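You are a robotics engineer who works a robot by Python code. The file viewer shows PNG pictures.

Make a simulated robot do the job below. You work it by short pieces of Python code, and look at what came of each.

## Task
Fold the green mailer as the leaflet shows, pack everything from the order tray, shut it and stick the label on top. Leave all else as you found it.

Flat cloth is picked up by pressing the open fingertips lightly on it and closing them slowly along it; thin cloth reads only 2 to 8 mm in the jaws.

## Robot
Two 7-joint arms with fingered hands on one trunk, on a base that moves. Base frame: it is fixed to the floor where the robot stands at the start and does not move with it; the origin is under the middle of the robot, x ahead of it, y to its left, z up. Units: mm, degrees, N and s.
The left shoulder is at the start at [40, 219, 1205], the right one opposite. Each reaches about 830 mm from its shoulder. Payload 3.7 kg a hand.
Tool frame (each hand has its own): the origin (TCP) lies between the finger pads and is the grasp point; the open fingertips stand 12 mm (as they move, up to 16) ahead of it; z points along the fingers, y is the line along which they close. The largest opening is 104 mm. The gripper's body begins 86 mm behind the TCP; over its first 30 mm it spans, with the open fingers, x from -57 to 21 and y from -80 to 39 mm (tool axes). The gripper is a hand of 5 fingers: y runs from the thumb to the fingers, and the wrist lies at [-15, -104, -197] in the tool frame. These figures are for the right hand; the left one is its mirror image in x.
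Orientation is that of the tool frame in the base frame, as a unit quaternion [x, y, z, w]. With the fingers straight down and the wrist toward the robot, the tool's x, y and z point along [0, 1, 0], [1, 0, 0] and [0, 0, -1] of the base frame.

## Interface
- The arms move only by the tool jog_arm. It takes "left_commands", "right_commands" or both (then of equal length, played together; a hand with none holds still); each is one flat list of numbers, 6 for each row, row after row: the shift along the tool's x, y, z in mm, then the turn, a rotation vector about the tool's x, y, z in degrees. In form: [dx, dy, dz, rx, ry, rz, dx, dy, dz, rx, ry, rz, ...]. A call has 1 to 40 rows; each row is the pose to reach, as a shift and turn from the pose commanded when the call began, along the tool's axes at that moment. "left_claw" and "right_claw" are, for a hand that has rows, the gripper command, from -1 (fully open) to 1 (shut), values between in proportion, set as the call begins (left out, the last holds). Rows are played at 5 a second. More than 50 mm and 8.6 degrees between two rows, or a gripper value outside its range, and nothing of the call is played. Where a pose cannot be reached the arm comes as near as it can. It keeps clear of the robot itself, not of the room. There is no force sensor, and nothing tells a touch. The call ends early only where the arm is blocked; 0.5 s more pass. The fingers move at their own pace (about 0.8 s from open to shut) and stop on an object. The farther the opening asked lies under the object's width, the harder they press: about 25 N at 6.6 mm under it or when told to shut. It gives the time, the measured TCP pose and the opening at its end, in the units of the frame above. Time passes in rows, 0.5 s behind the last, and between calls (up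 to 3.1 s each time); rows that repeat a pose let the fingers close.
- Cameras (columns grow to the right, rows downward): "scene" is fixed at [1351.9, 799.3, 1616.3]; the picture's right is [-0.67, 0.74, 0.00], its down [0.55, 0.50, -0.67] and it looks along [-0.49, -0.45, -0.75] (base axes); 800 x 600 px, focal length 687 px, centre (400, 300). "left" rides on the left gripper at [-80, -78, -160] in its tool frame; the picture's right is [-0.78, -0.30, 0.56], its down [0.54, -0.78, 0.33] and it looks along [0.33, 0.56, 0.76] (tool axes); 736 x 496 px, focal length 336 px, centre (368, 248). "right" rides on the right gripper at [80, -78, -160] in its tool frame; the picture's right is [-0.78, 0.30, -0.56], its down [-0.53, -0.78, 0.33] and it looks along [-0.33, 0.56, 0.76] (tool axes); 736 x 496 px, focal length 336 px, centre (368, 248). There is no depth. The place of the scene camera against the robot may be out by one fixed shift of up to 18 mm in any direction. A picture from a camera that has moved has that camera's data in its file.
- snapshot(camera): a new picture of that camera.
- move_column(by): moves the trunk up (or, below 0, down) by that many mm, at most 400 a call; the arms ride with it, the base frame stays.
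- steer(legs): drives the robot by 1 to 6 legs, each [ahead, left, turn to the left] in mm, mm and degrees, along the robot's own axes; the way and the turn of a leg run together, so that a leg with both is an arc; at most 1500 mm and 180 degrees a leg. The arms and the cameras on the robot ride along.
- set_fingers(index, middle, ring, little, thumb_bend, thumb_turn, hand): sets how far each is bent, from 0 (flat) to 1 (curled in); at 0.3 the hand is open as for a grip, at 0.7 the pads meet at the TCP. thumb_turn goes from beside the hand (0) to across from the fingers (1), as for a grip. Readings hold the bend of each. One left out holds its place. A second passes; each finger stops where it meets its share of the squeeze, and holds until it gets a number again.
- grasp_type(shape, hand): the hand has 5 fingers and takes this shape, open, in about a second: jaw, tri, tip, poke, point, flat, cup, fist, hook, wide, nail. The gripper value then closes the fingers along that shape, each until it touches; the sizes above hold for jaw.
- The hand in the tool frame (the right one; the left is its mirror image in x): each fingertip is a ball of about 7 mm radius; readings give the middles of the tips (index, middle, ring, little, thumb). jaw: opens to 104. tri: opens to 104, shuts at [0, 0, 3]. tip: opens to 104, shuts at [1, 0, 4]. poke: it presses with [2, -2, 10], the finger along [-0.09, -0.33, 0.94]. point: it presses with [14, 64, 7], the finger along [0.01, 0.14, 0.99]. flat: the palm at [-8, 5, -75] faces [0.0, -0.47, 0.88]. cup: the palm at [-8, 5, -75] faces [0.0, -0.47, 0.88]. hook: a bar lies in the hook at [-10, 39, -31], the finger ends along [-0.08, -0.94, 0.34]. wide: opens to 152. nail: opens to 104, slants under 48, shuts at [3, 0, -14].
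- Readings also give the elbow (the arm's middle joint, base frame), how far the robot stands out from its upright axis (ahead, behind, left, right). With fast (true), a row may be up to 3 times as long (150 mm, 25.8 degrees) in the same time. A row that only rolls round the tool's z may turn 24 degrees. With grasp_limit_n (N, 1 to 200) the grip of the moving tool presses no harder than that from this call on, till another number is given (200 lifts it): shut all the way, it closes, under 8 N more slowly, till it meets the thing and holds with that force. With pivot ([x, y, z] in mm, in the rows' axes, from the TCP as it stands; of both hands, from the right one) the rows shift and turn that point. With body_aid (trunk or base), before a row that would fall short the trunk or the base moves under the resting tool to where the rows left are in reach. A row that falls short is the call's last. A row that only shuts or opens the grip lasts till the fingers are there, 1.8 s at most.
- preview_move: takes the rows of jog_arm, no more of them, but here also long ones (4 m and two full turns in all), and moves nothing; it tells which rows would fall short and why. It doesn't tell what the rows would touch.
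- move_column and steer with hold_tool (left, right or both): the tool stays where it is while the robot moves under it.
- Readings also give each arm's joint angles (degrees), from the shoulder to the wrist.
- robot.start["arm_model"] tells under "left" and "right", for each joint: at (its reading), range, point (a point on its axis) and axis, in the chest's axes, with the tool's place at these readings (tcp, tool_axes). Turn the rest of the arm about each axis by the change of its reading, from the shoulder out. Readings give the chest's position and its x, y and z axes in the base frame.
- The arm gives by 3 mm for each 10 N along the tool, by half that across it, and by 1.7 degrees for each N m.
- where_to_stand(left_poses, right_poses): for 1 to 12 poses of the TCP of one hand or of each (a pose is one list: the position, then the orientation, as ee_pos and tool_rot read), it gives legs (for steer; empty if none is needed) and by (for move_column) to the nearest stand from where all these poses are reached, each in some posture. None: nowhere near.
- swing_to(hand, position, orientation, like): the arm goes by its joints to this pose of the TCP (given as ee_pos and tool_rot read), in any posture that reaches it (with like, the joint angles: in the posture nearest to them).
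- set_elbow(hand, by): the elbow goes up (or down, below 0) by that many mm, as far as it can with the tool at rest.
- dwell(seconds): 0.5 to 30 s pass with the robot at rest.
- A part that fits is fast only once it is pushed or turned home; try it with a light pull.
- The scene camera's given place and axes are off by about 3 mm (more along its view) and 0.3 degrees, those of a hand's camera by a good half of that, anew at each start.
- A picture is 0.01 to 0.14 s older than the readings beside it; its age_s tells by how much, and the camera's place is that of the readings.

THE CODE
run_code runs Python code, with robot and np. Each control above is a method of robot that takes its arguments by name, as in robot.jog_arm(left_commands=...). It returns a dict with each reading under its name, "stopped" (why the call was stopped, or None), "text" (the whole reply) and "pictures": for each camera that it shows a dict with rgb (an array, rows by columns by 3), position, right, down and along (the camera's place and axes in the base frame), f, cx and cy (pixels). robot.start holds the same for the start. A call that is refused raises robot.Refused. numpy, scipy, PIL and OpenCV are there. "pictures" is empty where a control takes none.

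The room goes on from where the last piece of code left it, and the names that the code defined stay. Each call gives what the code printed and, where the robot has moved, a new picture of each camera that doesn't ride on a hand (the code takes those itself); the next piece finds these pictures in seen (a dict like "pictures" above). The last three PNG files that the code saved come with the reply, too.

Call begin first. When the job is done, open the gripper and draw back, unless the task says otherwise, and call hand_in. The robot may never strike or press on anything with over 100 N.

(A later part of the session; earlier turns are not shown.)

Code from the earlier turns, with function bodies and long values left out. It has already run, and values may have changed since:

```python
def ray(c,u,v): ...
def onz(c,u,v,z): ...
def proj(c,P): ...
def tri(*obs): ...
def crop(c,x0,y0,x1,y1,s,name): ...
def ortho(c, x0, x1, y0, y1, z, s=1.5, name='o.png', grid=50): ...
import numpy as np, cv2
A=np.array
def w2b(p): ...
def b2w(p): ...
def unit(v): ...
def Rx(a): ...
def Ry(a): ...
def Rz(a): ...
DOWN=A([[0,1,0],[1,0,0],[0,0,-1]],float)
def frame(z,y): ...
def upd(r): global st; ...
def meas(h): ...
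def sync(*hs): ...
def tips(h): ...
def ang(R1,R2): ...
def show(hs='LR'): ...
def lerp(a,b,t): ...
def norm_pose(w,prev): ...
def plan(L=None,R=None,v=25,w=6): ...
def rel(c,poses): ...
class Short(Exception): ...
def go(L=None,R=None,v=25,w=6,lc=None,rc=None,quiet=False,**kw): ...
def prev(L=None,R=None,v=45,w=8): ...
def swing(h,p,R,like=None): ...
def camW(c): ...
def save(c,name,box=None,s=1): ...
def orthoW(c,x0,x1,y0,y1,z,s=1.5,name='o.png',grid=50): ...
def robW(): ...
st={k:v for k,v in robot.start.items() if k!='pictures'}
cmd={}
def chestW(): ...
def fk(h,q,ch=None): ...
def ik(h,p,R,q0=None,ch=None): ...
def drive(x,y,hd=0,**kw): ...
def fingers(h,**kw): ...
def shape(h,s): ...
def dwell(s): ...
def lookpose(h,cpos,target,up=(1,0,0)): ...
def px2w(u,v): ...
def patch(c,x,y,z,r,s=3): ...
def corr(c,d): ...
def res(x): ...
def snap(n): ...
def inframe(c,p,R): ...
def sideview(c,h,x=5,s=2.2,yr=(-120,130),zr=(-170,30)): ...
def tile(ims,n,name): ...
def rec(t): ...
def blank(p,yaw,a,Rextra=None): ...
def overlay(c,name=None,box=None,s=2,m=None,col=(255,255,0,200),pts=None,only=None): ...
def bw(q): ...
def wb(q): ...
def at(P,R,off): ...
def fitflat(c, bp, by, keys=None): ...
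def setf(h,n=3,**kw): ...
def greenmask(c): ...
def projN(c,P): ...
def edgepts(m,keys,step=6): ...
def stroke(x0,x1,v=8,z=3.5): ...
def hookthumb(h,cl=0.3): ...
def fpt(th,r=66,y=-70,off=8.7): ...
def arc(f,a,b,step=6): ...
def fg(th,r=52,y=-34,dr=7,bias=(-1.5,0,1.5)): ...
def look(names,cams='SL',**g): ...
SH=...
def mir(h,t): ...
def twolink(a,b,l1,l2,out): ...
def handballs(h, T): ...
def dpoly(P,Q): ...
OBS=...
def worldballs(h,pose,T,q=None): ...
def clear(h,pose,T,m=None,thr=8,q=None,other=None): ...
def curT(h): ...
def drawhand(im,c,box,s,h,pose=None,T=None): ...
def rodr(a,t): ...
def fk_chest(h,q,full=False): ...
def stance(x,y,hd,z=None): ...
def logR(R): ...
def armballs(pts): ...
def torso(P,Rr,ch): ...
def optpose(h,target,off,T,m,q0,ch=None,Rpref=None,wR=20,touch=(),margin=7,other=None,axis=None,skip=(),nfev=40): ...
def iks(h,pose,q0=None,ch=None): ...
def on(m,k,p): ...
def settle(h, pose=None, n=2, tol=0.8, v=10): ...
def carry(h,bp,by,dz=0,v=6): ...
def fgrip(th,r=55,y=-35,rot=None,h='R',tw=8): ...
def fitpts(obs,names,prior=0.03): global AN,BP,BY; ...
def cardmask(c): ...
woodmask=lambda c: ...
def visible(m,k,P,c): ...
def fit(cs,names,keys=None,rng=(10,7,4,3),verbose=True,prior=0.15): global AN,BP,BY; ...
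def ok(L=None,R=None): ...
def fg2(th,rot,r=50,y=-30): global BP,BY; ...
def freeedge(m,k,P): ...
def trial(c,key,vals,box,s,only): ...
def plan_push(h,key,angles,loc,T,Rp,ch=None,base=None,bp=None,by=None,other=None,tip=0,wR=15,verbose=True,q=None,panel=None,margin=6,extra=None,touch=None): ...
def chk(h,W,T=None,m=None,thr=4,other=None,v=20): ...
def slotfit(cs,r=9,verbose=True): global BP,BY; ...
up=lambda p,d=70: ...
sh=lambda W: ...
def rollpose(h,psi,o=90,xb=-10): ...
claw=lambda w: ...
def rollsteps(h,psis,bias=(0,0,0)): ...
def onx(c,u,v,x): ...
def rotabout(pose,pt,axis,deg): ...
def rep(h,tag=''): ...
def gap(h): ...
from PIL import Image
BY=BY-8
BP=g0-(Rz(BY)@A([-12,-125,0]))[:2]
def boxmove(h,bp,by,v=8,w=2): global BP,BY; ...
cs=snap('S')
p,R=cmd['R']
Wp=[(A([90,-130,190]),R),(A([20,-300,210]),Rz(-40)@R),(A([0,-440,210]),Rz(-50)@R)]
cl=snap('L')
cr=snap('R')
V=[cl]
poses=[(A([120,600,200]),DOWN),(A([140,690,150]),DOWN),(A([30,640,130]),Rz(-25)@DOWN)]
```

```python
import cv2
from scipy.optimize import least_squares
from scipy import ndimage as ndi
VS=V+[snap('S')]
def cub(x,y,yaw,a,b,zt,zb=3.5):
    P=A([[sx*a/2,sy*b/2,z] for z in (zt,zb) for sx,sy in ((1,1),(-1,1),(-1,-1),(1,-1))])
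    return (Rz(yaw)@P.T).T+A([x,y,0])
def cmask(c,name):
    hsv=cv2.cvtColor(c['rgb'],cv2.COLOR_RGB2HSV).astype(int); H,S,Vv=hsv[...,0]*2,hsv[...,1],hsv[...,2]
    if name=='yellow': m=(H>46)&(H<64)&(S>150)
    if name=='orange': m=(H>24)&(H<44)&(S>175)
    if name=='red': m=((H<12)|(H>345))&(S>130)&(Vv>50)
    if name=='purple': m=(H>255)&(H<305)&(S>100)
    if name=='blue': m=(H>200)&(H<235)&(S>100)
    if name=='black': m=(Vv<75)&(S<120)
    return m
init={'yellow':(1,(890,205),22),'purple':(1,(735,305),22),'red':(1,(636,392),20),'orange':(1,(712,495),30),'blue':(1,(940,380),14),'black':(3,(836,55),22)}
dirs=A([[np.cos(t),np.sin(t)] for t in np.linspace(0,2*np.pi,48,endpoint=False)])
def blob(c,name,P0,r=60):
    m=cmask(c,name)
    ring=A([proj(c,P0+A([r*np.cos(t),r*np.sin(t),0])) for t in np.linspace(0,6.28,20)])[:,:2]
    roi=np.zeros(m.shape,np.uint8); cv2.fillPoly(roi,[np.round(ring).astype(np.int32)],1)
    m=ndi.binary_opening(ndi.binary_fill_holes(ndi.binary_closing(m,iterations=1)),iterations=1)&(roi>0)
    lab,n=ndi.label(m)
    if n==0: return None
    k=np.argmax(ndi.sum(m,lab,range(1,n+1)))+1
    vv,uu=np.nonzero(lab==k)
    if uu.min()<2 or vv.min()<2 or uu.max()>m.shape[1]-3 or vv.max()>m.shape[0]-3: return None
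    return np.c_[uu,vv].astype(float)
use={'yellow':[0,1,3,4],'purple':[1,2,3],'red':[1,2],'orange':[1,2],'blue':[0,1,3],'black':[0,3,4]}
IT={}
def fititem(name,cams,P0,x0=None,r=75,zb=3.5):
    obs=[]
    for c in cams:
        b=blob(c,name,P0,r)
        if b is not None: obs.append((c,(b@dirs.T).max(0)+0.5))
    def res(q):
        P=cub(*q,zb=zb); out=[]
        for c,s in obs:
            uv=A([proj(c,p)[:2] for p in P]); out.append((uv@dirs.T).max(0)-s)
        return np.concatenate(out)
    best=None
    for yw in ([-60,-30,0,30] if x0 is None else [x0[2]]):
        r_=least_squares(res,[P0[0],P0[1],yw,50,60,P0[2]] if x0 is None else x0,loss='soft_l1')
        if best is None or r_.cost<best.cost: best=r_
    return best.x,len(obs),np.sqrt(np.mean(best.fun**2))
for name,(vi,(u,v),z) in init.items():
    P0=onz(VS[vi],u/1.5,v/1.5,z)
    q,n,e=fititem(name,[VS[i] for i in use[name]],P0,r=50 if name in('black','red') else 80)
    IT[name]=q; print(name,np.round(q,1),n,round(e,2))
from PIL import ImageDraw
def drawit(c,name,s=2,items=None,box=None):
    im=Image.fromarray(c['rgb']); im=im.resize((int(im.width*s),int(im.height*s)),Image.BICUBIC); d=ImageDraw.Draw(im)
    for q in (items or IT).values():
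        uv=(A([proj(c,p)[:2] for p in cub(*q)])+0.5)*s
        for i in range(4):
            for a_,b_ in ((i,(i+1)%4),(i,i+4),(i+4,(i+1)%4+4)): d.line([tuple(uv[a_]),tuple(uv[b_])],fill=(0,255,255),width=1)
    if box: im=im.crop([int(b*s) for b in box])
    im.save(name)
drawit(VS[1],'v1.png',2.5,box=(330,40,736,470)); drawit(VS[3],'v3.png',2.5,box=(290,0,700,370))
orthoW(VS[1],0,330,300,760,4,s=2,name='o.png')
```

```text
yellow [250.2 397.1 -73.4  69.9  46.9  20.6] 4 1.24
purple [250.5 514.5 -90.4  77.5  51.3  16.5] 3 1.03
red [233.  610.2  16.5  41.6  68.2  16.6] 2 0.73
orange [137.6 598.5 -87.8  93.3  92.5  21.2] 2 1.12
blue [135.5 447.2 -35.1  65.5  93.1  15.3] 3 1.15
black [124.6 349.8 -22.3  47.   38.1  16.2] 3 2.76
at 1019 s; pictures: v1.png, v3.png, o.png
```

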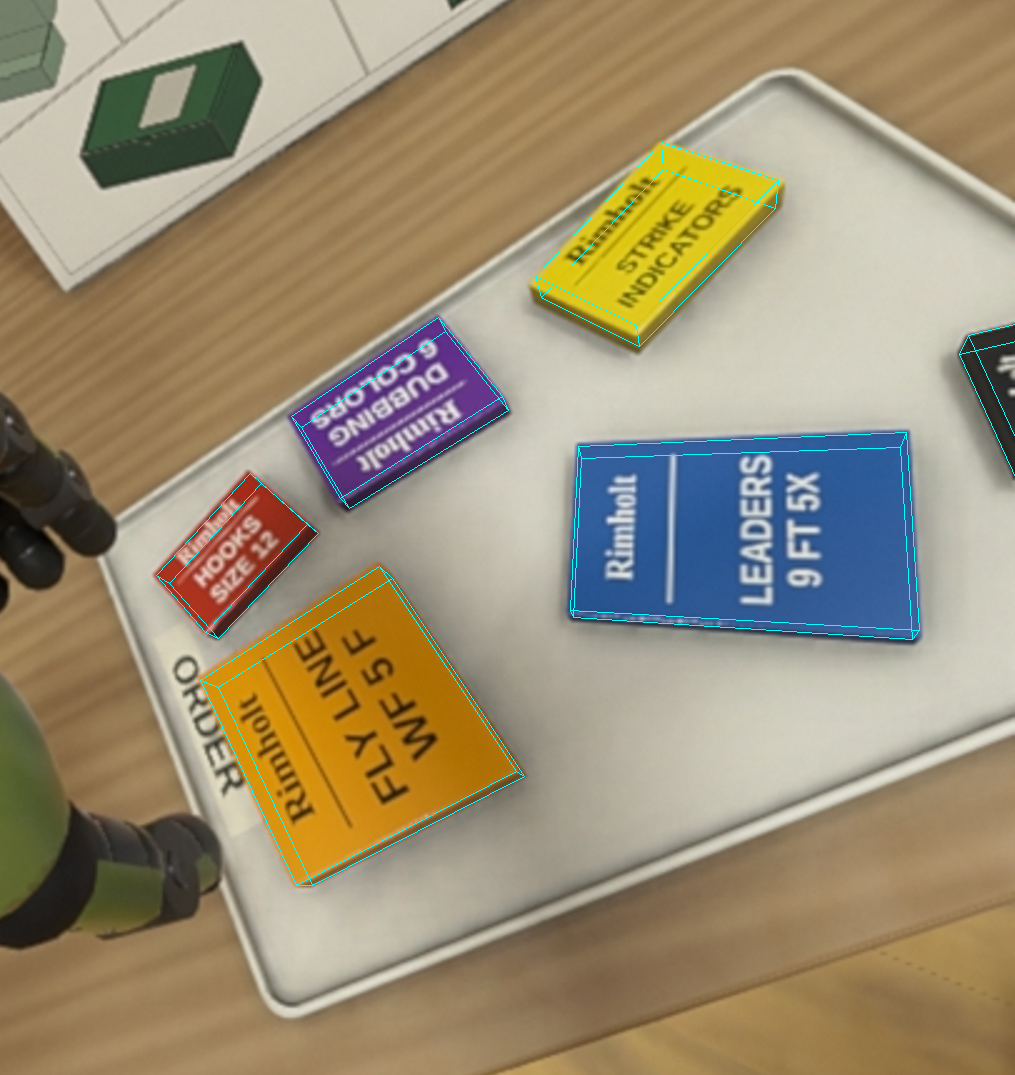

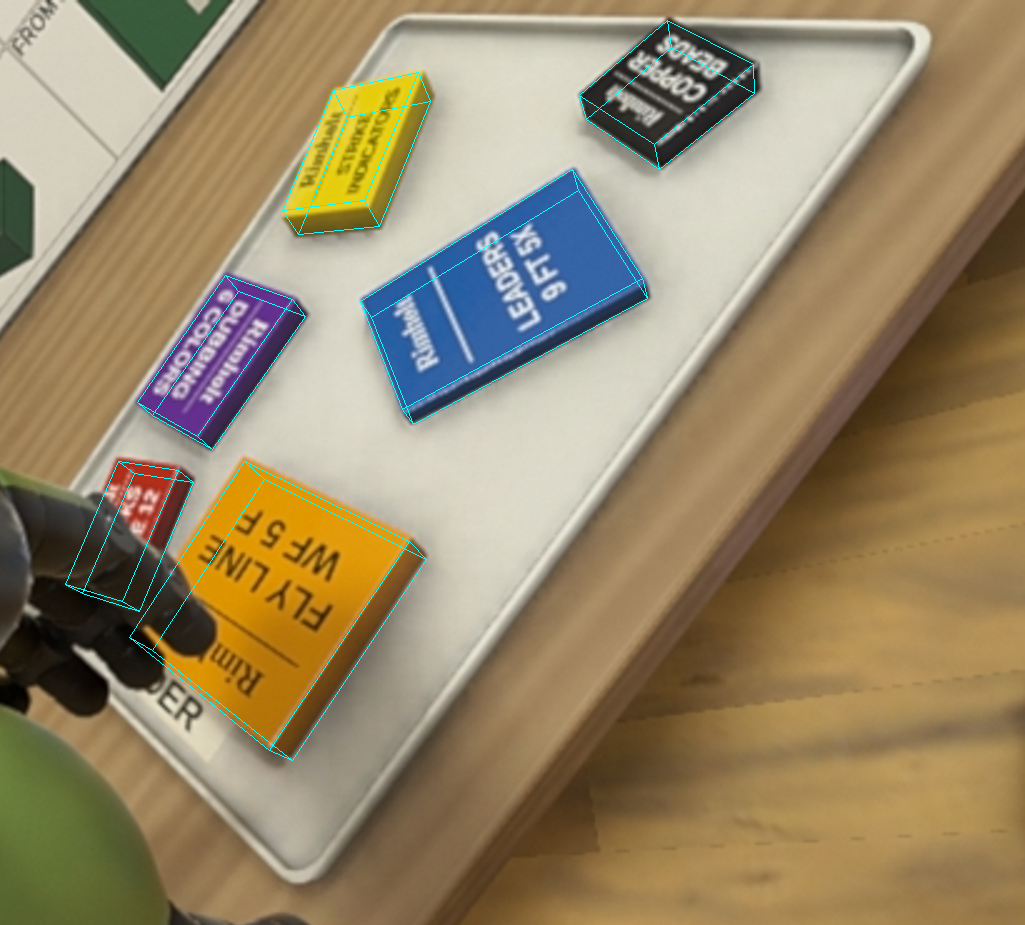

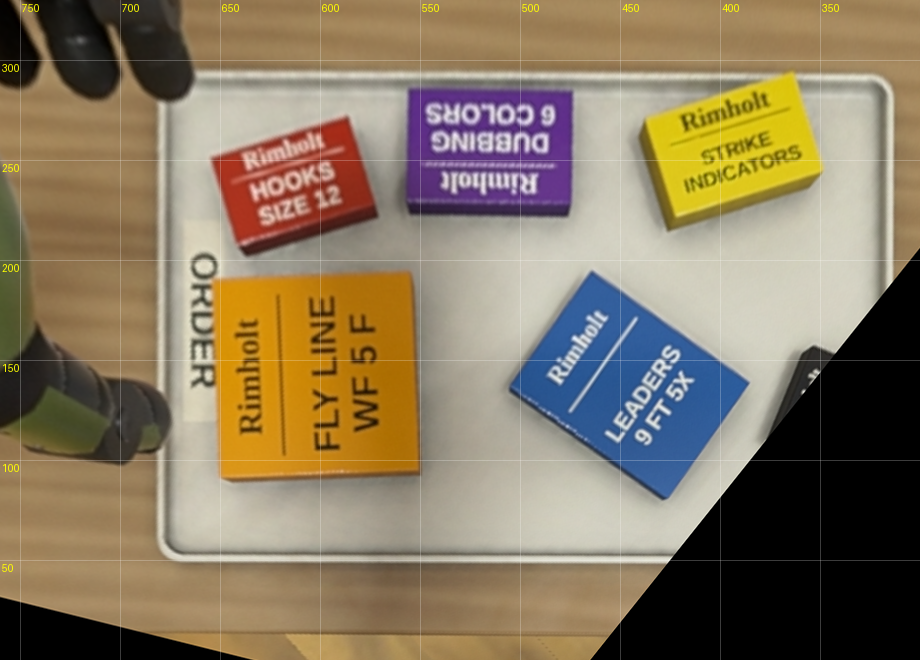

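```python
def patch(c,x,y,z,half,yaw=0,n=60,hy=None):
    g=np.linspace(-half,half,n); g2=np.linspace(-(hy or half),(hy or half),n)
    X,Y=np.meshgrid(g,g2); P=(Rz(yaw)@np.c_[X.ravel(),Y.ravel(),0*X.ravel()].T).T+A([x,y,z])
    uv=A([proj(c,p)[:2] for p in P]) if False else projN(c,P)
    gray=c['rgb'].astype(float).mean(2)
    return ndi.map_coordinates(gray,[uv[:,1],uv[:,0]],order=1,cval=np.nan).reshape(n,n)
print(VS[1].keys())
try:
    print(proj(VS[1],A([[100,500,0],[120,500,0]])))
except Exception as e: print(e)
print(proj(VS[1],A([100,500,0])))
```

```text
dict_keys(['rgb', 'position', 'right', 'down', 'along', 'f', 'cx', 'cy'])
[[588.42665617 574.07848778]
 [318.60786632 299.40017229]]
[588.42665617 318.60786632]
at 1019 s; pictures: none, as the robot has not moved
```

```python
def projN(c,P): return np.asarray(proj(c,P)).T
def ncc(a,b):
    a=a-ndi.gaussian_filter(a,6); b=b-ndi.gaussian_filter(b,6)
    return float((a*b).sum()/np.sqrt((a*a).sum()*(b*b).sum()))
def sweep(c1,c2,x,y,half,yaw=0,zs=np.arange(-6,45,1.0),hy=None):
    # allow a small shift across the baseline
    bl=unit((A(c2['position'])-A(c1['position']))*A([1,1,0])); pp=A([-bl[1],bl[0]])
    best=(-1,)
    for z in zs:
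        a=patch(c1,x,y,z,half,yaw,40,hy)
        for d in np.arange(-4,4.1,1):
            b=patch(c2,x+pp[0]*d,y+pp[1]*d,z,half,yaw,40,hy)
            s=ncc(a,b)
            if s>best[0]: best=(s,z,d)
    return np.round(best,2)
print([np.round(c['position']) for c in VS])
for name,prs in {'yellow':[(0,1),(0,3),(1,3),(0,4),(1,4)],'purple':[(1,2),(1,3),(2,3)],'red':[(1,2)],'orange':[(1,2),(1,3),(2,3)],'blue':[(0,1),(0,3),(1,3),(0,4)],'black':[(0,3),(0,4),(3,4)]}.items():
    q=IT[name]
    print(name,[(pr,list(sweep(VS[pr[0]],VS[pr[1]],q[0],q[1],q[3]*0.4,q[2],hy=q[4]*0.4))) for pr in prs])
print('floor',sweep(VS[1],VS[2],170,659,30,hy=7))
```

```text
[array([ 16., 314., 379.]), array([ 41., 519., 360.]), array([ 62., 609., 310.]), array([-74., 599., 291.]), array([ 44., 731., 808.])]
yellow [((0, 1), [np.float64(0.92), np.float64(22.0), np.float64(1.0)]), ((0, 3), [np.float64(0.92), np.float64(21.0), np.float64(2.0)]), ((1, 3), [np.float64(0.88), np.float64(21.0), np.float64(1.0)]), ((0, 4), [np.float64(0.86), np.float64(20.0), np.float64(1.0)]), ((1, 4), [np.float64(0.88), np.float64(8.0), np.float64(4.0)])]
purple [((1, 2), [np.float64(0.96), np.float64(19.0), np.float64(2.0)]), ((1, 3), [np.float64(0.94), np.float64(19.0), np.float64(1.0)]), ((2, 3), [np.float64(0.86), np.float64(21.0), np.float64(2.0)])]
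red [((1, 2), [np.float64(0.93), np.float64(21.0), np.float64(2.0)])]
orange [((1, 2), [np.float64(0.94), np.float64(23.0), np.float64(1.0)]), ((1, 3), [np.float64(0.73), np.float64(24.0), np.float64(1.0)]), ((2, 3), [np.float64(0.74), np.float64(25.0), np.float64(1.0)])]
blue [((0, 1), [np.float64(0.91), np.float64(16.0), np.float64(1.0)]), ((0, 3), [np.float64(0.95), np.float64(15.0), np.float64(2.0)]), ((1, 3), [np.float64(0.92), np.float64(15.0), np.float64(1.0)]), ((0, 4), [np.int64(-1)])]
black [((0, 3), [np.float64(0.95), np.float64(18.0), np.float64(2.0)]), ((0, 4), [np.float64(0.93), np.float64(17.0), np.float64(1.0)]), ((3, 4), [np.float64(0.7), np.float64(12.0), np.float64(4.0)])]
floor [0.92 7.   1.  ]
at 1019 s; pictures: none, as the robot has not moved
```

```python
for w in (104,90,75,60,45,30):
    print(w,np.round(SH['jaw'](w),1).tolist())
print(SH.keys())
print(OBS)
IT['red'][5]=18.5; IT['purple'][5]=18; IT['orange'][5]=22.5
def gp(name,yaw,z=17,dx=0,dy=0):
    q=IT[name]; R=Rz(yaw)@DOWN
    return (A([q[0],q[1],z])+R[:,0]*dx+R[:,1]*dy,R)
for name,yaw in (('orange',-88),('blue',-35),('red',16.5),('purple',-90),('yellow',-73.4),('black',-22)):
    ps=gp(name,yaw); print(name, iks('L',ps))
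for y in (-48,52):
    for yaw in (0,-45,-90):
        print(y,yaw,iks('L',(bw([0,y,16]),Rz(yaw)@DOWN)))
```

```text
104 [[6.0, 59.0, 3.5], [-11.0, 59.0, 4.0], [-27.5, 60.0, 0.0], [-42.5, 56.8, -19.3], [0.0, -60.0, 2.6]]
90 [[6.0, 52.0, 3.5], [-11.0, 52.0, 4.0], [-27.5, 53.0, 0.0], [-42.5, 50.5, -18.3], [0.0, -53.0, 2.6]]
75 [[6.0, 44.5, 3.5], [-11.0, 44.5, 4.0], [-27.5, 45.5, 0.0], [-42.5, 43.8, -17.2], [0.0, -45.5, 2.6]]
60 [[6.0, 37.0, 3.5], [-11.0, 37.0, 4.0], [-27.5, 38.0, 0.0], [-42.5, 37.0, -16.2], [0.0, -38.0, 2.6]]
45 [[6.0, 29.5, 3.5], [-11.0, 29.5, 4.0], [-27.5, 30.5, 0.0], [-42.5, 30.2, -15.2], [0.0, -30.5, 2.6]]
30 [[6.0, 22.0, 3.5], [-11.0, 22.0, 4.0], [-27.5, 23.0, 0.0], [-42.5, 23.5, -14.1], [0.0, -23.0, 2.6]]
dict_keys(['jaw', 'flat', 'point', 'poke', 'f3', 'tip'])
{'leaf': array([[398., 220.,   0.],
       [462., 634.,   0.],
       [600., 620., 270.],
       [535., 212., 270.]]), 'disp': array([[ 405., -245.,   75.],
       [ 405., -370.,   75.],
       [ 530., -370.,   75.],
       [ 530., -245.,   75.]]), 'tray': array([[ 30., 322.,  45.],
       [300., 322.,  45.],
       [300., 720.,  45.],
       [ 30., 720.,  45.]])}
orange (array([  57.36397087,   49.41173218,  -55.71774432,   35.34570678,  106.64389676,  -90.11572851, -110.22317244]), 0.5)
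blue (array([ 33.14227053,  61.90401981, -48.01622021,  97.49375606,  71.50464313, -45.86279574, -10.10235752]), 0.3)
red (array([ 42.91270861,  54.20546377, -46.55888996,  70.37730042,  47.09188203, -50.62518328,  31.25934344]), 0.4)
purple (array([  70.82195349,   26.15479183,  -59.04150461,    7.73889193,  100.03746051,  -87.03803081, -114.98539764]), 30.5)
yellow (array([ 60.60230712,  30.47895437, -55.72731788,  41.74689193,  96.38132706, -71.05904362, -76.42579403]), 0.4)
black (array([ 32.48584558,  51.14345752, -50.51250074, 109.93751496,  39.63392604, -57.96747263,  28.75186781]), 0.4)
-48 0 (array([  32.24843611,  -21.        ,  -50.98889145,   69.75918718,  162.        ,   81.96397006, -125.50036937]), 16.6)
-48 -45 (array([ 61.87475837,  -2.67627535, -85.05831427,  70.78729851,  41.15716178, -54.45159065,  35.25134715]), 0.6)
-48 -90 (array([ 60.0873175 ,  -8.05333752, -70.55192321,  49.92273434,  77.50957574, -58.52188987, -44.04017211]), 0.5)
52 0 (array([-64.        , 145.        ,  25.18486631, 121.05593151, 162.        ,  27.44612544, -18.92870169]), 253.7)
52 -45 (array([ 57.36351789,  14.40633741, -79.15441611,  87.13613659,  41.11064189, -56.7507157 ,  29.84847463]), 0.5)
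52 -90 (array([ 56.06416036,   8.95164262, -66.8599291 ,  68.06696666,  77.77208449, -62.93639855, -44.17653949]), 0.4)
at 1019 s; pictures: none, as the robot has not moved
```

```python
picks={'orange':-88,'blue':-35,'black':-22,'yellow':-73.4,'red':16.5,'purple':-90}
q0=A([56,30,-58,60,85,-65,-60.])
print(st.keys() if hasattr(st,'keys') else type(st))
for sx,sy in ((-343,146),(-305,146),(-305,200),(-305,260)):
    ch=stance(sx,sy,0)
    out=[]
    for n,yw in picks.items():
        q,e=iks('L',gp(n,yw),q0,ch); q2,e2=iks('L',up(gp(n,yw),110),q,ch); out.append((n,round(e,1),round(e2,1),int(q[3]),int(q[5]),int(q[6])))
    for y in (46,-56):
        ps=(bw([0,y,16]),Rz(-90)@DOWN)
        q,e=iks('L',ps,q0,ch); q2,e2=iks('L',up(ps,110),q,ch); out.append((y,round(e,1),round(e2,1),int(q[1]),int(q[3]),int(q[5]),int(q[6])))
    print(sx,sy,out)
print([j['range'] for j in robot.start['arm_model']['left']['joints']] if 'joints' in robot.start['arm_model']['left'] else robot.start['arm_model']['left'])
```

```text
dict_keys(['stopped', 'text', 't', 'left_ee_pos', 'left_tool_rot', 'left_width', 'left_shape', 'left_bend', 'left_fingertips', 'left_joint angles', 'left_elbow', 'right_ee_pos', 'right_tool_rot', 'right_width', 'right_shape', 'right_bend', 'right_fingertips', 'right_joint angles', 'right_elbow', 'trunk travel left (down, up)', 'robot x, y, heading', 'stands out', 'chest position', 'chest axes', 'arm_model', 'right hand out of reach, approached as far as the arm can', "right joints allow a turn about the tool's z of", 'taken', "left joints allow a turn about the tool's z of", 'left hand out of reach, approached as far as the arm can'])
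-343 146 [('orange', 0.3, 0.3, 35, -92, -109), ('blue', 0.3, 0.2, 97, -51, -13), ('black', 0.4, 0.2, 110, -57, 28), ('yellow', 0.2, 0.2, 42, -73, -76), ('red', 0.3, 0.2, 70, -55, 24), ('purple', 29.6, 13.2, 7, -87, -115), (46, 0.2, 0.2, 8, 68, -62, -43), (-56, 0.3, 0.3, -8, 49, -58, -43)]
-305 146 [('orange', 0.3, 0.3, 52, -87, -104), ('blue', 0.3, 0.2, 105, -46, -7), ('black', 0.4, 0.2, 118, -57, 34), ('yellow', 0.2, 0.2, 60, -70, -67), ('red', 0.4, 0.2, 81, -56, 28), ('purple', 3.3, 0.3, 9, -90, -115), (46, 0.2, 0.2, 12, 79, -61, -35), (-56, 0.3, 0.2, -4, 62, -57, -33)]
-305 200 [('orange', 0.3, 0.2, 65, -81, -94), ('blue', 0.3, 0.2, 110, -49, 4), ('black', 0.4, 0.2, 118, -64, 40), ('yellow', 0.2, 0.2, 64, -67, -60), ('red', 0.4, 0.2, 88, -62, 35), ('purple', 0.3, 0.3, 34, -87, -98), (46, 0.3, 0.2, 3, 71, -60, -33), (-56, 0.7, 0.3, -14, 48, -47, -34)]
-305 260 [('orange', 0.3, 0.2, 76, -76, -84), ('blue', 0.4, 0.2, 112, -53, 16), ('black', 0.5, 0.3, 116, -70, 46), ('yellow', 0.2, 0.2, 67, -64, -52), ('red', 0.4, 0.2, 93, -67, 45), ('purple', 0.3, 0.2, 46, -80, -88), (46, 0.3, 0.2, -6, 59, -57, -34), (-56, 23.9, 11.4, -20, 41, -44, -34)]
{'at': [1.4, 55.55, 27.49, 119.82, 59.8, -92.81, 10.55], 'range': [[-66.0, 170.0], [-23.0, 147.0], [-147.0, 147.0], [2.0, 144.0], [-164.0, 164.0], [-115.0, 115.0], [-172.0, 172.0]], 'point': [[39.3, 147.8, 1.0], [39.3, 216.3, 1.1], [40.7, 294.9, -52.5], [61.4, 483.5, -169.6], [141.0, 483.1, -116.3], [291.1, 446.3, 9.2], [324.3, 446.4, -34.7]], 'axis': [[0.0, -1.0, -0.0023], [0.9997, -0.0001, 0.0251], [-0.0142, -0.8259, 0.5636], [0.4798, -0.5001, -0.7209], [-0.7541, 0.185, -0.6302], [-0.1463, -0.9827, -0.1134], [-0.6025, -0.0024, 0.7981]], 'slides': [False, False, False, False, False, False, False], 'tcp': [395.8, 431.9, -188.0], 'tool_axes':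 [[0.0003, 1.0, 0.0032], [1.0, -0.0003, 0.0009], [0.0009, 0.0032, -1.0]]}
at 1019 s; pictures: none, as the robot has not moved
```

```python
p,R=cmd['R']
go(R=[(p+A([-20,-60,0]),R)],v=30)
go(L=[(A([100,560,150]),Rz(-40)@DOWN)],v=30)
drive(-308,190,0)
show()
ps=gp('orange',-88,z=18,dx=-6)
go(L=[up(ps,110)],v=30,w=7,lc=-1)
go(L=[up(ps,30)],v=20); settle('L')
print(np.round(tips('L'),1))
cl=snap('L'); drawit(cl,'l.png',2)
```

```text
R p [  15.2 -300.5  208.4] err [ 0.9 -0.3 -1.2] 0.2deg w 33.7 q [46, 107, -58, 102, 143, -52, -69]
L p [ 99.8 558.8 152.1] err [-0.2 -1.2  2.1] 0.3deg w 63.7 q [26, 80, -25, 98, 100, -60, -33]
drive None [-308.4  194.2] 0.0
L p [137.  603.8 151.3] err [0. 0. 0.] 0.0deg w 63.7 q [26, 80, -25, 98, 101, -60, -33]
R p [  53.7 -256.3  208.4] err [0. 0. 0.] 0.0deg w 33.7 q [46, 107, -57, 102, 143, -52, -69]
L p [130.1 596.8 128.1] err [-1.6 -1.5  0.1] 0.4deg w 97.9 q [43, 62, -30, 76, 104, -96, -82]
L p [130.1 599.4  48.3] err [-1.5  1.2  0.3] 0.4deg w 97.9 q [36, 58, -31, 70, 100, -90, -90]
[[127.5 540.5  45.5]
 [144.1 539.5  45.3]
 [161.  539.6  47.8]
 [176.1 543.4  67.4]
 [128.7 658.2  46.8]]
at 1028 s; pictures: scene, l.png
```

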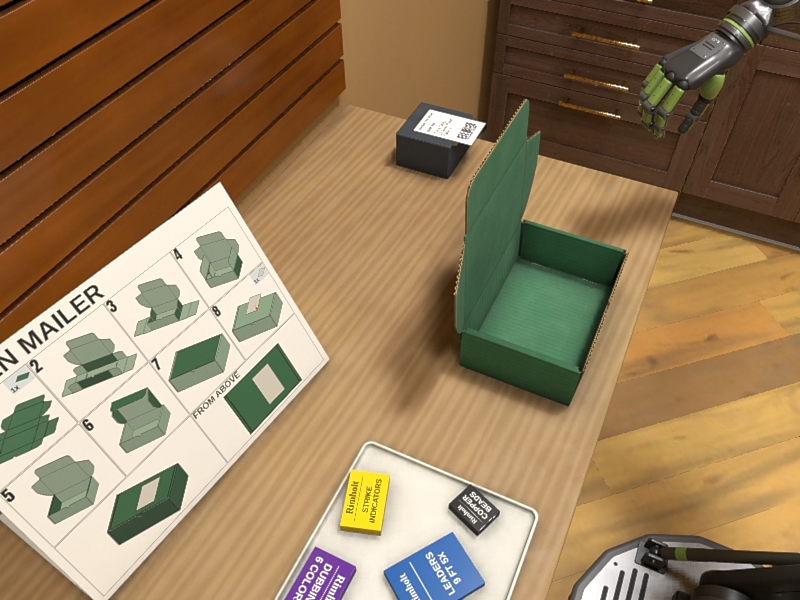

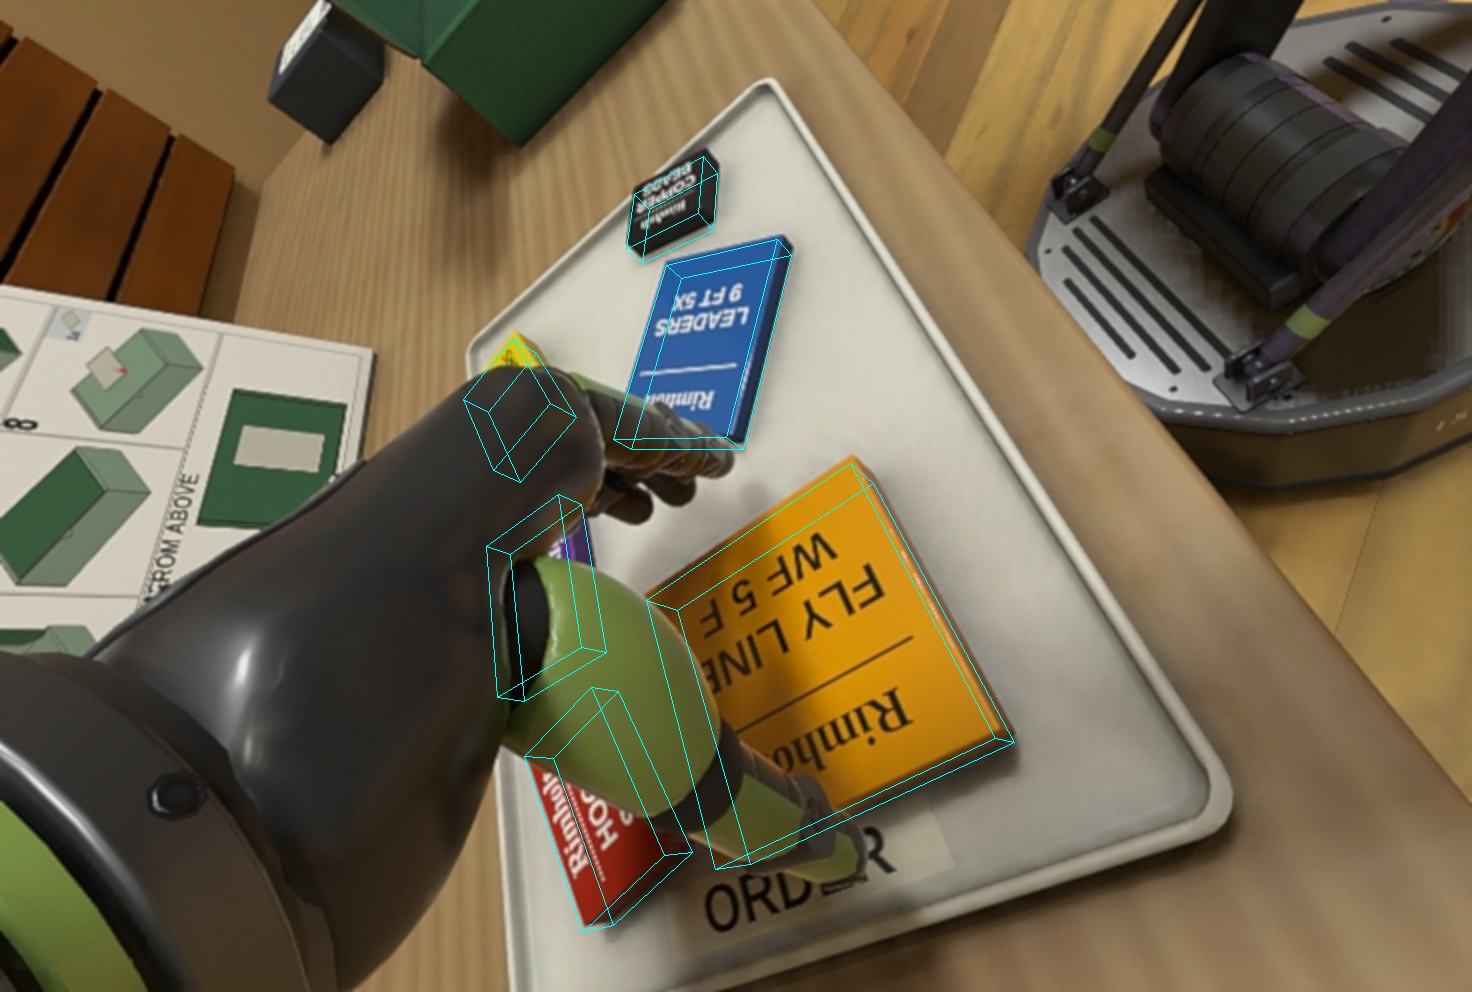

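```python
p,R=cmd['L']
p=p+A([6,-2,0])
go(L=[(p,R)],v=8)
p=p+A([0,0,-30.5])
go(L=[(p,R)],v=8)
print(np.round(tips('L'),1))
go(L=[(p,R),(p,R)],lc=1,grasp_limit_n=12)
print(np.round(tips('L'),1))
go(L=[(p+A([0,0,15]),R)],v=6)
go(L=[(p+A([0,0,115]),R)],v=20)
cl=snap('L'); save(cl,'l.png',None,1.5)
```

```text
L p [139.6 595.2  49.8] err [0.5 0.1 2.1] 0.3deg w 97.9 q [38, 57, -31, 68, 99, -91, -90]
L p [137.2 594.4  17.8] err [-1.9 -0.7  0.6] 0.4deg w 97.9 q [36, 55, -32, 65, 98, -88, -94]
[[133.  536.5  15.1]
 [149.6 535.4  14.9]
 [166.5 535.5  17.4]
 [181.6 539.2  37. ]
 [134.6 654.2  16.4]]
L p [136.3 593.9  17.1] err [-2.8 -1.2 -0.1] 0.4deg w 92.0 q [36, 55, -32, 65, 98, -88, -94]
[[132.3 539.7  13.9]
 [148.7 541.8  12.9]
 [164.6 543.   17.8]
 [180.5 545.6  32.7]
 [134.6 646.3  13.5]]
L p [137.2 595.2  31.5] err [-1.9  0.1 -0.7] 0.3deg w 92.0 q [38, 56, -33, 67, 100, -89, -92]
L p [136.4 594.8 132.3] err [-2.7 -0.3  0.1] 0.3deg w 92.0 q [44, 61, -30, 74, 103, -97, -82]
at 1035 s; pictures: scene, l.png
```

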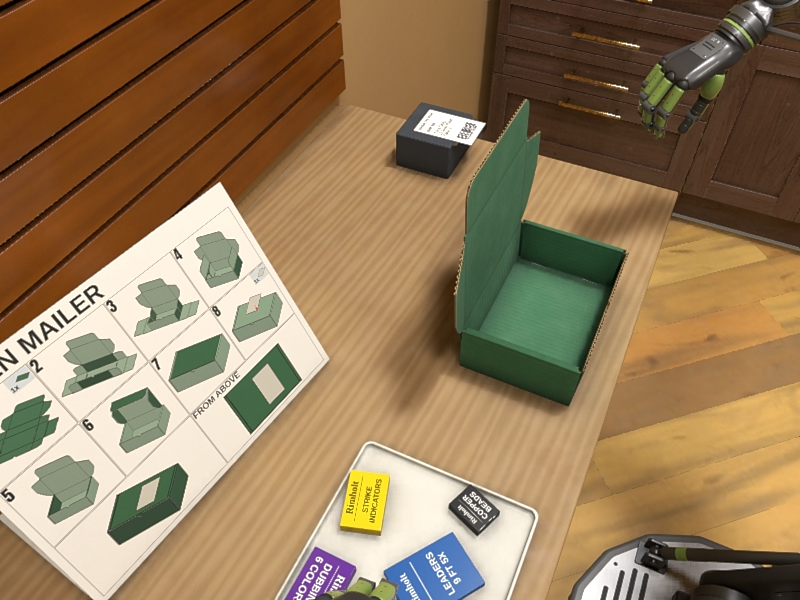

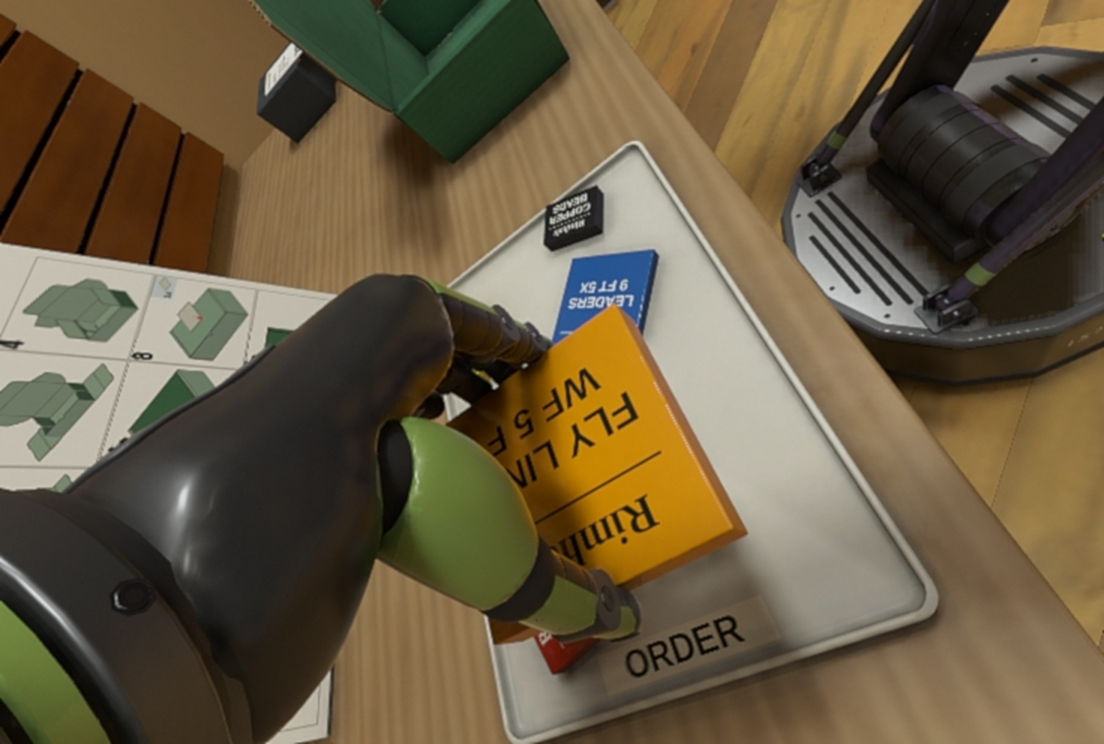

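```python
Rb=Rz(-90+BY)@DOWN
pl=bw([-4,45,132])
Wp=[(A([105,400,135]),Rb),(A([110,150,135]),Rb),(pl,Rb)]
print(chk('L',Wp+[(bw([-4,45,16]),Rb)]))
go(L=Wp,v=35); settle('L')
cl=snap('L'); cr=snap('R'); cs=snap('S')
IT2={'orange':A([pl[0]+1,pl[1],0,92,92,137])}
def drawheld(c,name,q,th,s=2,box=None):
    im=Image.fromarray(c['rgb']); im=im.resize((int(im.width*s),int(im.height*s)),Image.BICUBIC); d=ImageDraw.Draw(im)
    uv=(projN(c,cub(*q,zb=q[5]-th))+0.5)*s
    for i in range(4):
        for a_,b_ in ((i,(i+1)%4),(i,i+4),(i+4,(i+1)%4+4)): d.line([tuple(uv[a_]),tuple(uv[b_])],fill=(0,255,255),width=1)
    if box: im=im.crop([int(b*s) for b in box])
    im.save(name)
drawheld(cl,'l.png',IT2['orange'],19,1.5); overlay(cr,'r.png',None,1.5)
```

```text
row 33 / 34 [136.  65.  16.] base/midT:2 base/indT:3 base/thT:3
every row is in reach left fingertips at the last pose, as now bent (base frame): [[686.0, 506.0, 813.0], [692.0, 490.0, 813.0], [697.0, 473.0, 817.0], [704.0, 460.0, 832.0], [790.0, 529.0, 814.0]]
None
L p [135.9  61.7 133.5] err [-0.5 -3.5  1.5] 0.2deg w 92.2 q [59, 2, -57, 82, 69, -78, -27]
at 1040 s; pictures: scene, l.png, r.png
```

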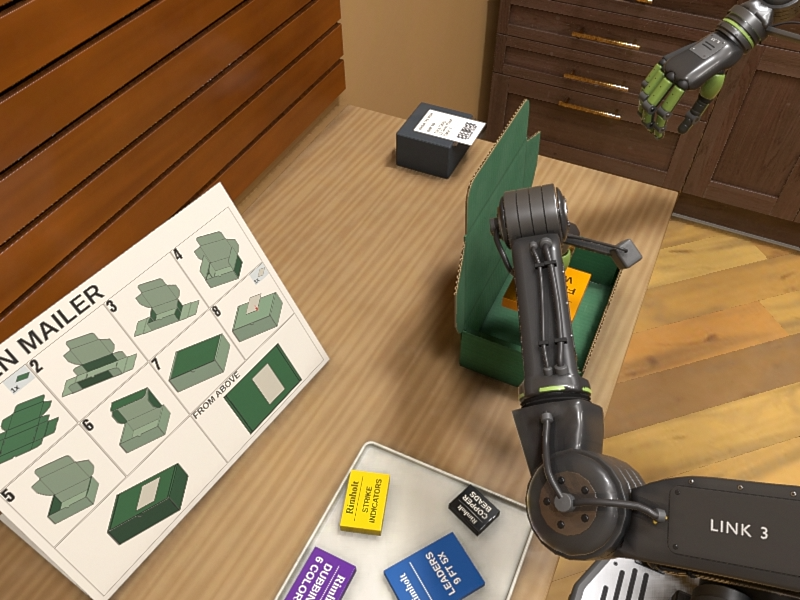

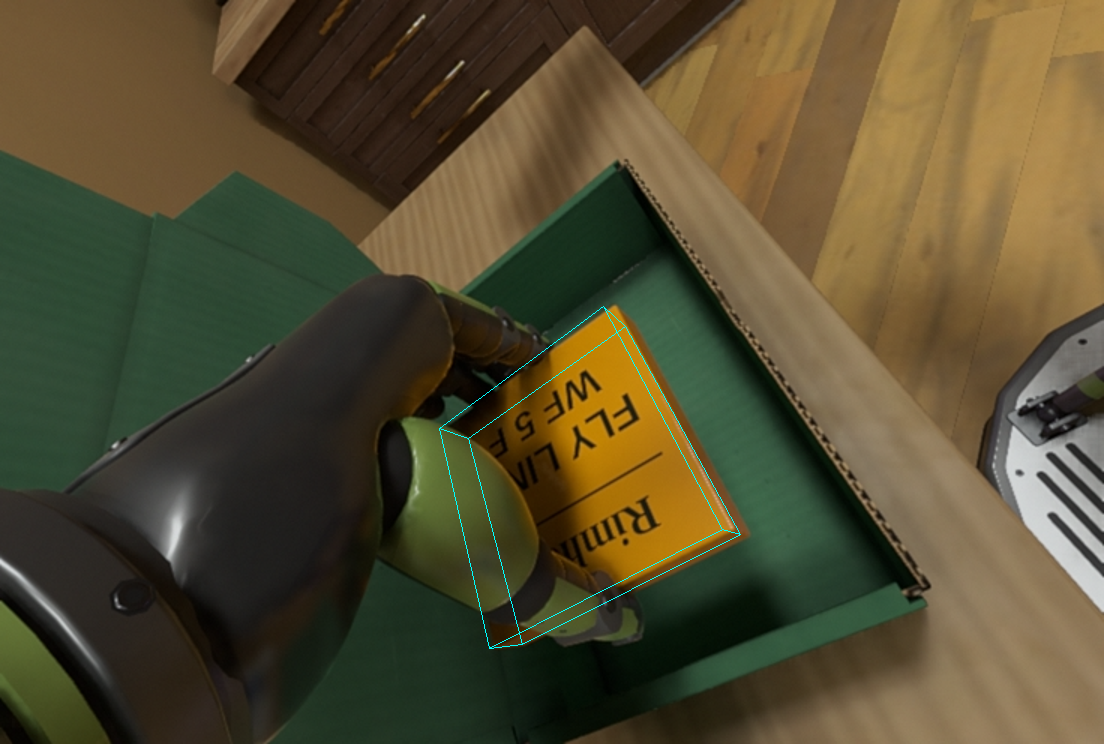

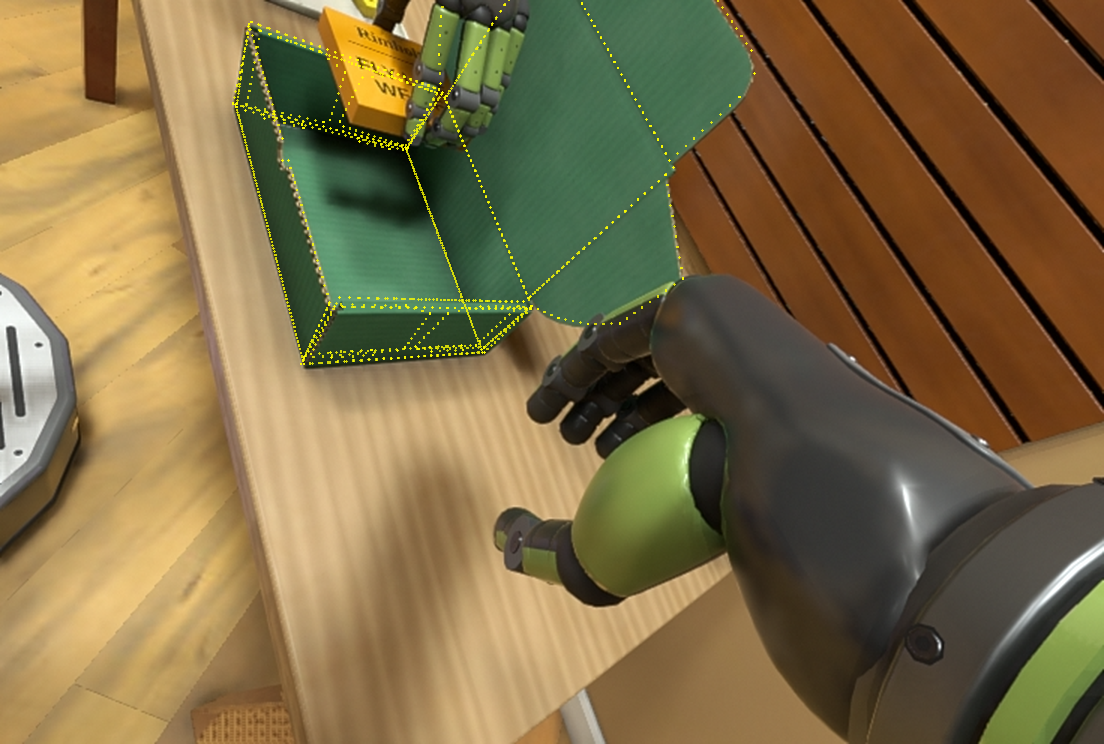

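```python
p,R=cmd['L']
go(L=[(A([p[0],p[1],35]),R)],v=20)
go(L=[(A([p[0],p[1],15.5]),R)],v=7)
ps=cmd['L']
go(L=[ps,ps],lc=-1)
go(L=[up(ps,25)],v=10); go(L=[up(ps,120)],v=25)
cl=snap('L'); save(cl,'l0.png',None,1.3)
ps=gp('blue',-35,z=16,dx=-1); ps=(ps[0]+A([0,-2,0]),ps[1])
go(L=[(A([110,200,140]),Rb),up(ps,115)],v=35,w=7,lc=claw(82))
go(L=[up(ps,28)],v=20); settle('L')
print(np.round(tips('L'),1))
cl=snap('L'); drawit(cl,'l.png',2,{k:v for k,v in IT.items() if k!='orange'})
```

```text
L p [135.7  66.9  33.5] err [-1.2 -1.8 -1.5] 0.2deg w 92.2 q [50, 3, -61, 76, 65, -69, -36]
L p [135.8  65.2  17.5] err [-1.1 -3.4  2. ] 0.4deg w 92.4 q [49, 3, -61, 74, 65, -67, -38]
L p [135.9  68.3  15. ] err [-1.  -0.4 -0.5] 0.2deg w 94.6 q [49, 3, -61, 74, 65, -67, -38]
L p [134.8  67.3  40.4] err [-2.1 -1.3 -0.1] 0.2deg w 96.4 q [51, 3, -60, 76, 65, -70, -35]
L p [135.   67.6 136.1] err [-1.9 -1.1  0.6] 0.2deg w 96.4 q [60, 4, -57, 83, 70, -79, -26]
L p [133.  442.5 131.3] err [-2.  -1.9  0.3] 0.2deg w 82.9 q [30, 62, -29, 119, 67, -68, 5]
L p [132.4 443.4  44.2] err [-2.5 -1.   0.2] 0.3deg w 82.9 q [21, 59, -33, 113, 60, -57, 1]
[[172.6 413.2  39.2]
 [182.2 427.4  39.8]
 [193.1 438.9  43.5]
 [199.2 452.7  57.8]
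 [ 96.8 473.5  41.2]]
at 1056 s; pictures: scene, l0.png, l.png
```

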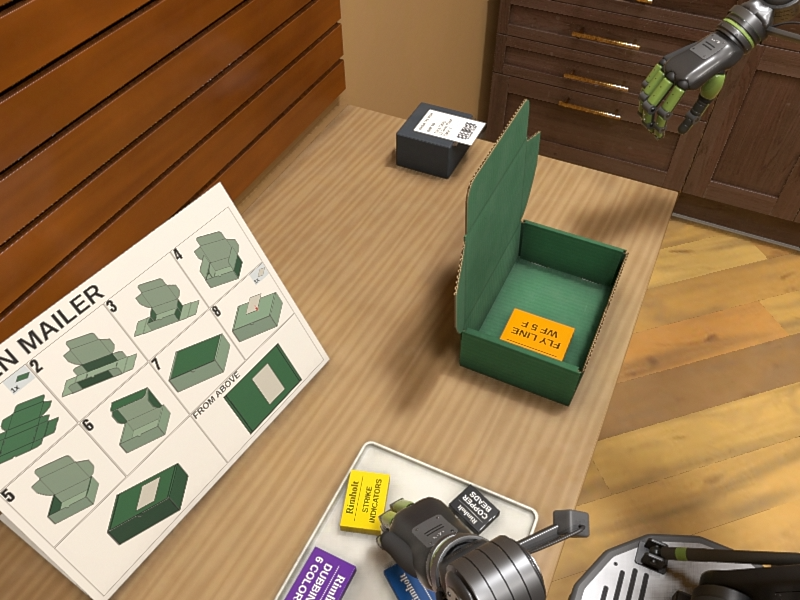

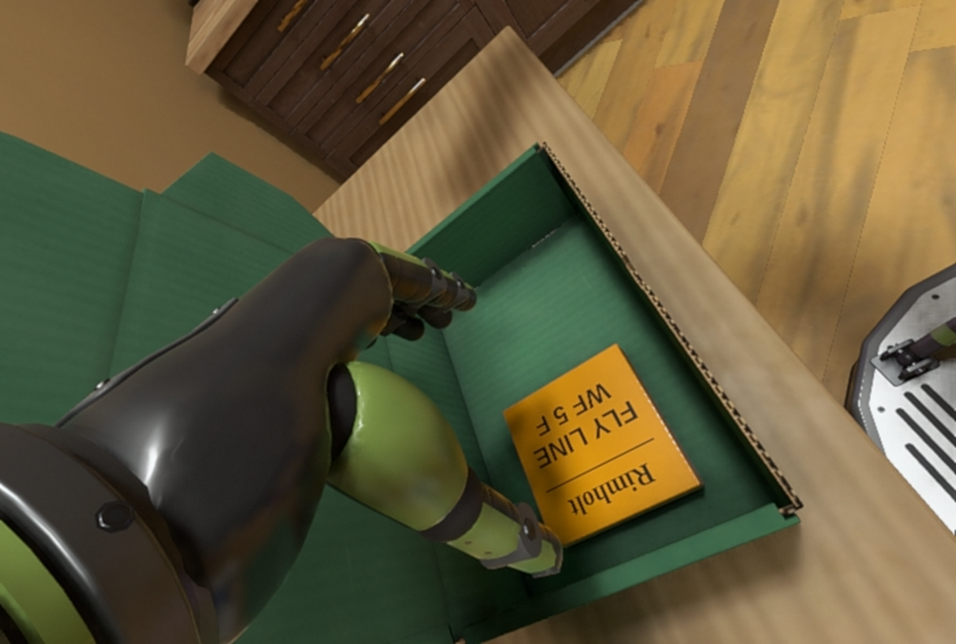

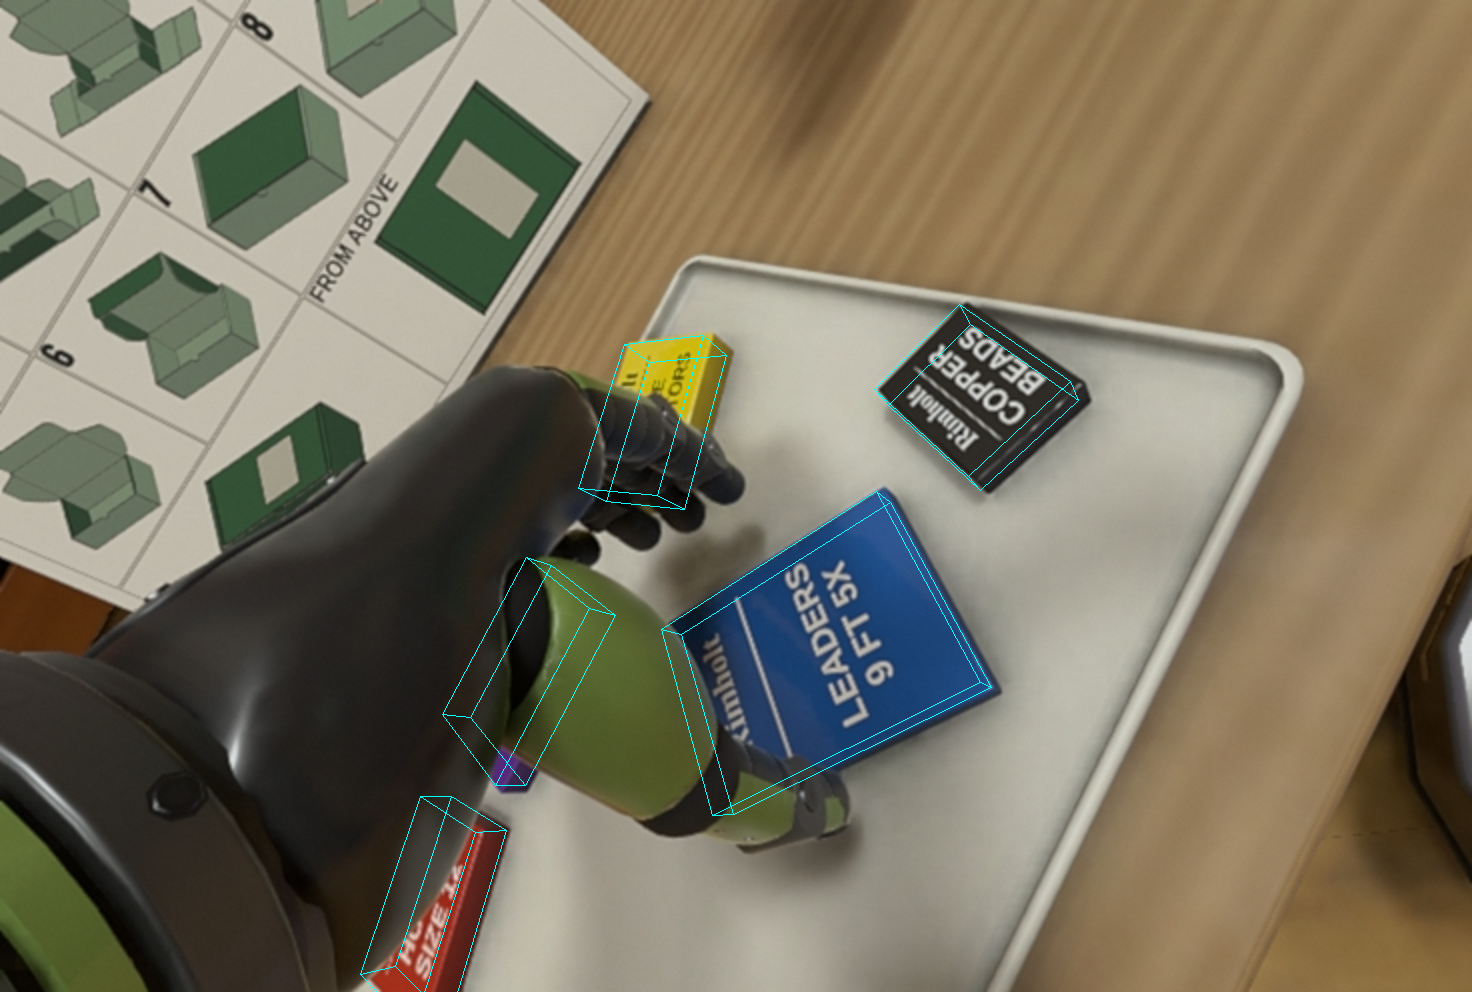

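```python
def grab(z,F=12):
    p,R=cmd['L']; pm=meas('L')[0]
    p=A([p[0],p[1],z])
    go(L=[(p,R)],v=8)
    go(L=[(p,R),(p,R)],lc=1,grasp_limit_n=F)
    zp=meas('L')[0][2]
    print(np.round(tips('L'),1))
    go(L=[(p+A([0,0,15]),R)],v=6)
    go(L=[(p+A([0,0,115]),R)],v=20)
    return zp
zp=grab(15.8)
cl=snap('L'); save(cl,'l0.png',None,1.3)
pl=bw([-4,-56,132])
Wp=[(A([110,200,135]),Rb),(pl,Rb)]
print(chk('L',Wp+[(bw([-4,-56,16]),Rb)],T=None))
print(st['left_width'])
```

```text
L p [137.6 445.3  16.4] err [-1.1 -0.3  0.6] 0.2deg w 82.9 q [20, 57, -34, 109, 58, -54, -1]
L p [137.6 445.3  16.6] err [-1.1 -0.3  0.8] 0.2deg w 64.6 q [20, 57, -34, 109, 58, -54, -1]
[[166.9 417.3  12.5]
 [174.9 432.1  12.5]
 [185.  445.6  15.9]
 [197.2 455.8  28.2]
 [104.4 467.9  13.5]]
L p [135.6 444.3  30.6] err [-3.1 -1.3 -0.2] 0.2deg w 64.0 q [21, 58, -34, 111, 59, -56, 0]
L p [137.2 445.4 131. ] err [-1.4 -0.1  0.2] 0.2deg w 64.1 q [31, 61, -29, 118, 68, -69, 5]
  row 29 / 31 [135. -36.  35.] iR/midM:-1 iR/midP:-1 sR/midM:0 sR/midP:0
  row 30 / 31 [135. -36.  16.] iR/midM:-1 iR/midP:-1 base/midT:2 base/indT:3 base/thT:3 beR/midM:3 beR/midP:3
every row is in reach left fingertips at the last pose, as now bent (base frame): [[603.0, 482.0, 813.0], [608.0, 466.0, 813.0], [613.0, 450.0, 816.0], [613.0, 434.0, 829.0], [682.0, 498.0, 814.0]]
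None
64.1
at 1061 s; pictures: scene, l0.png
```

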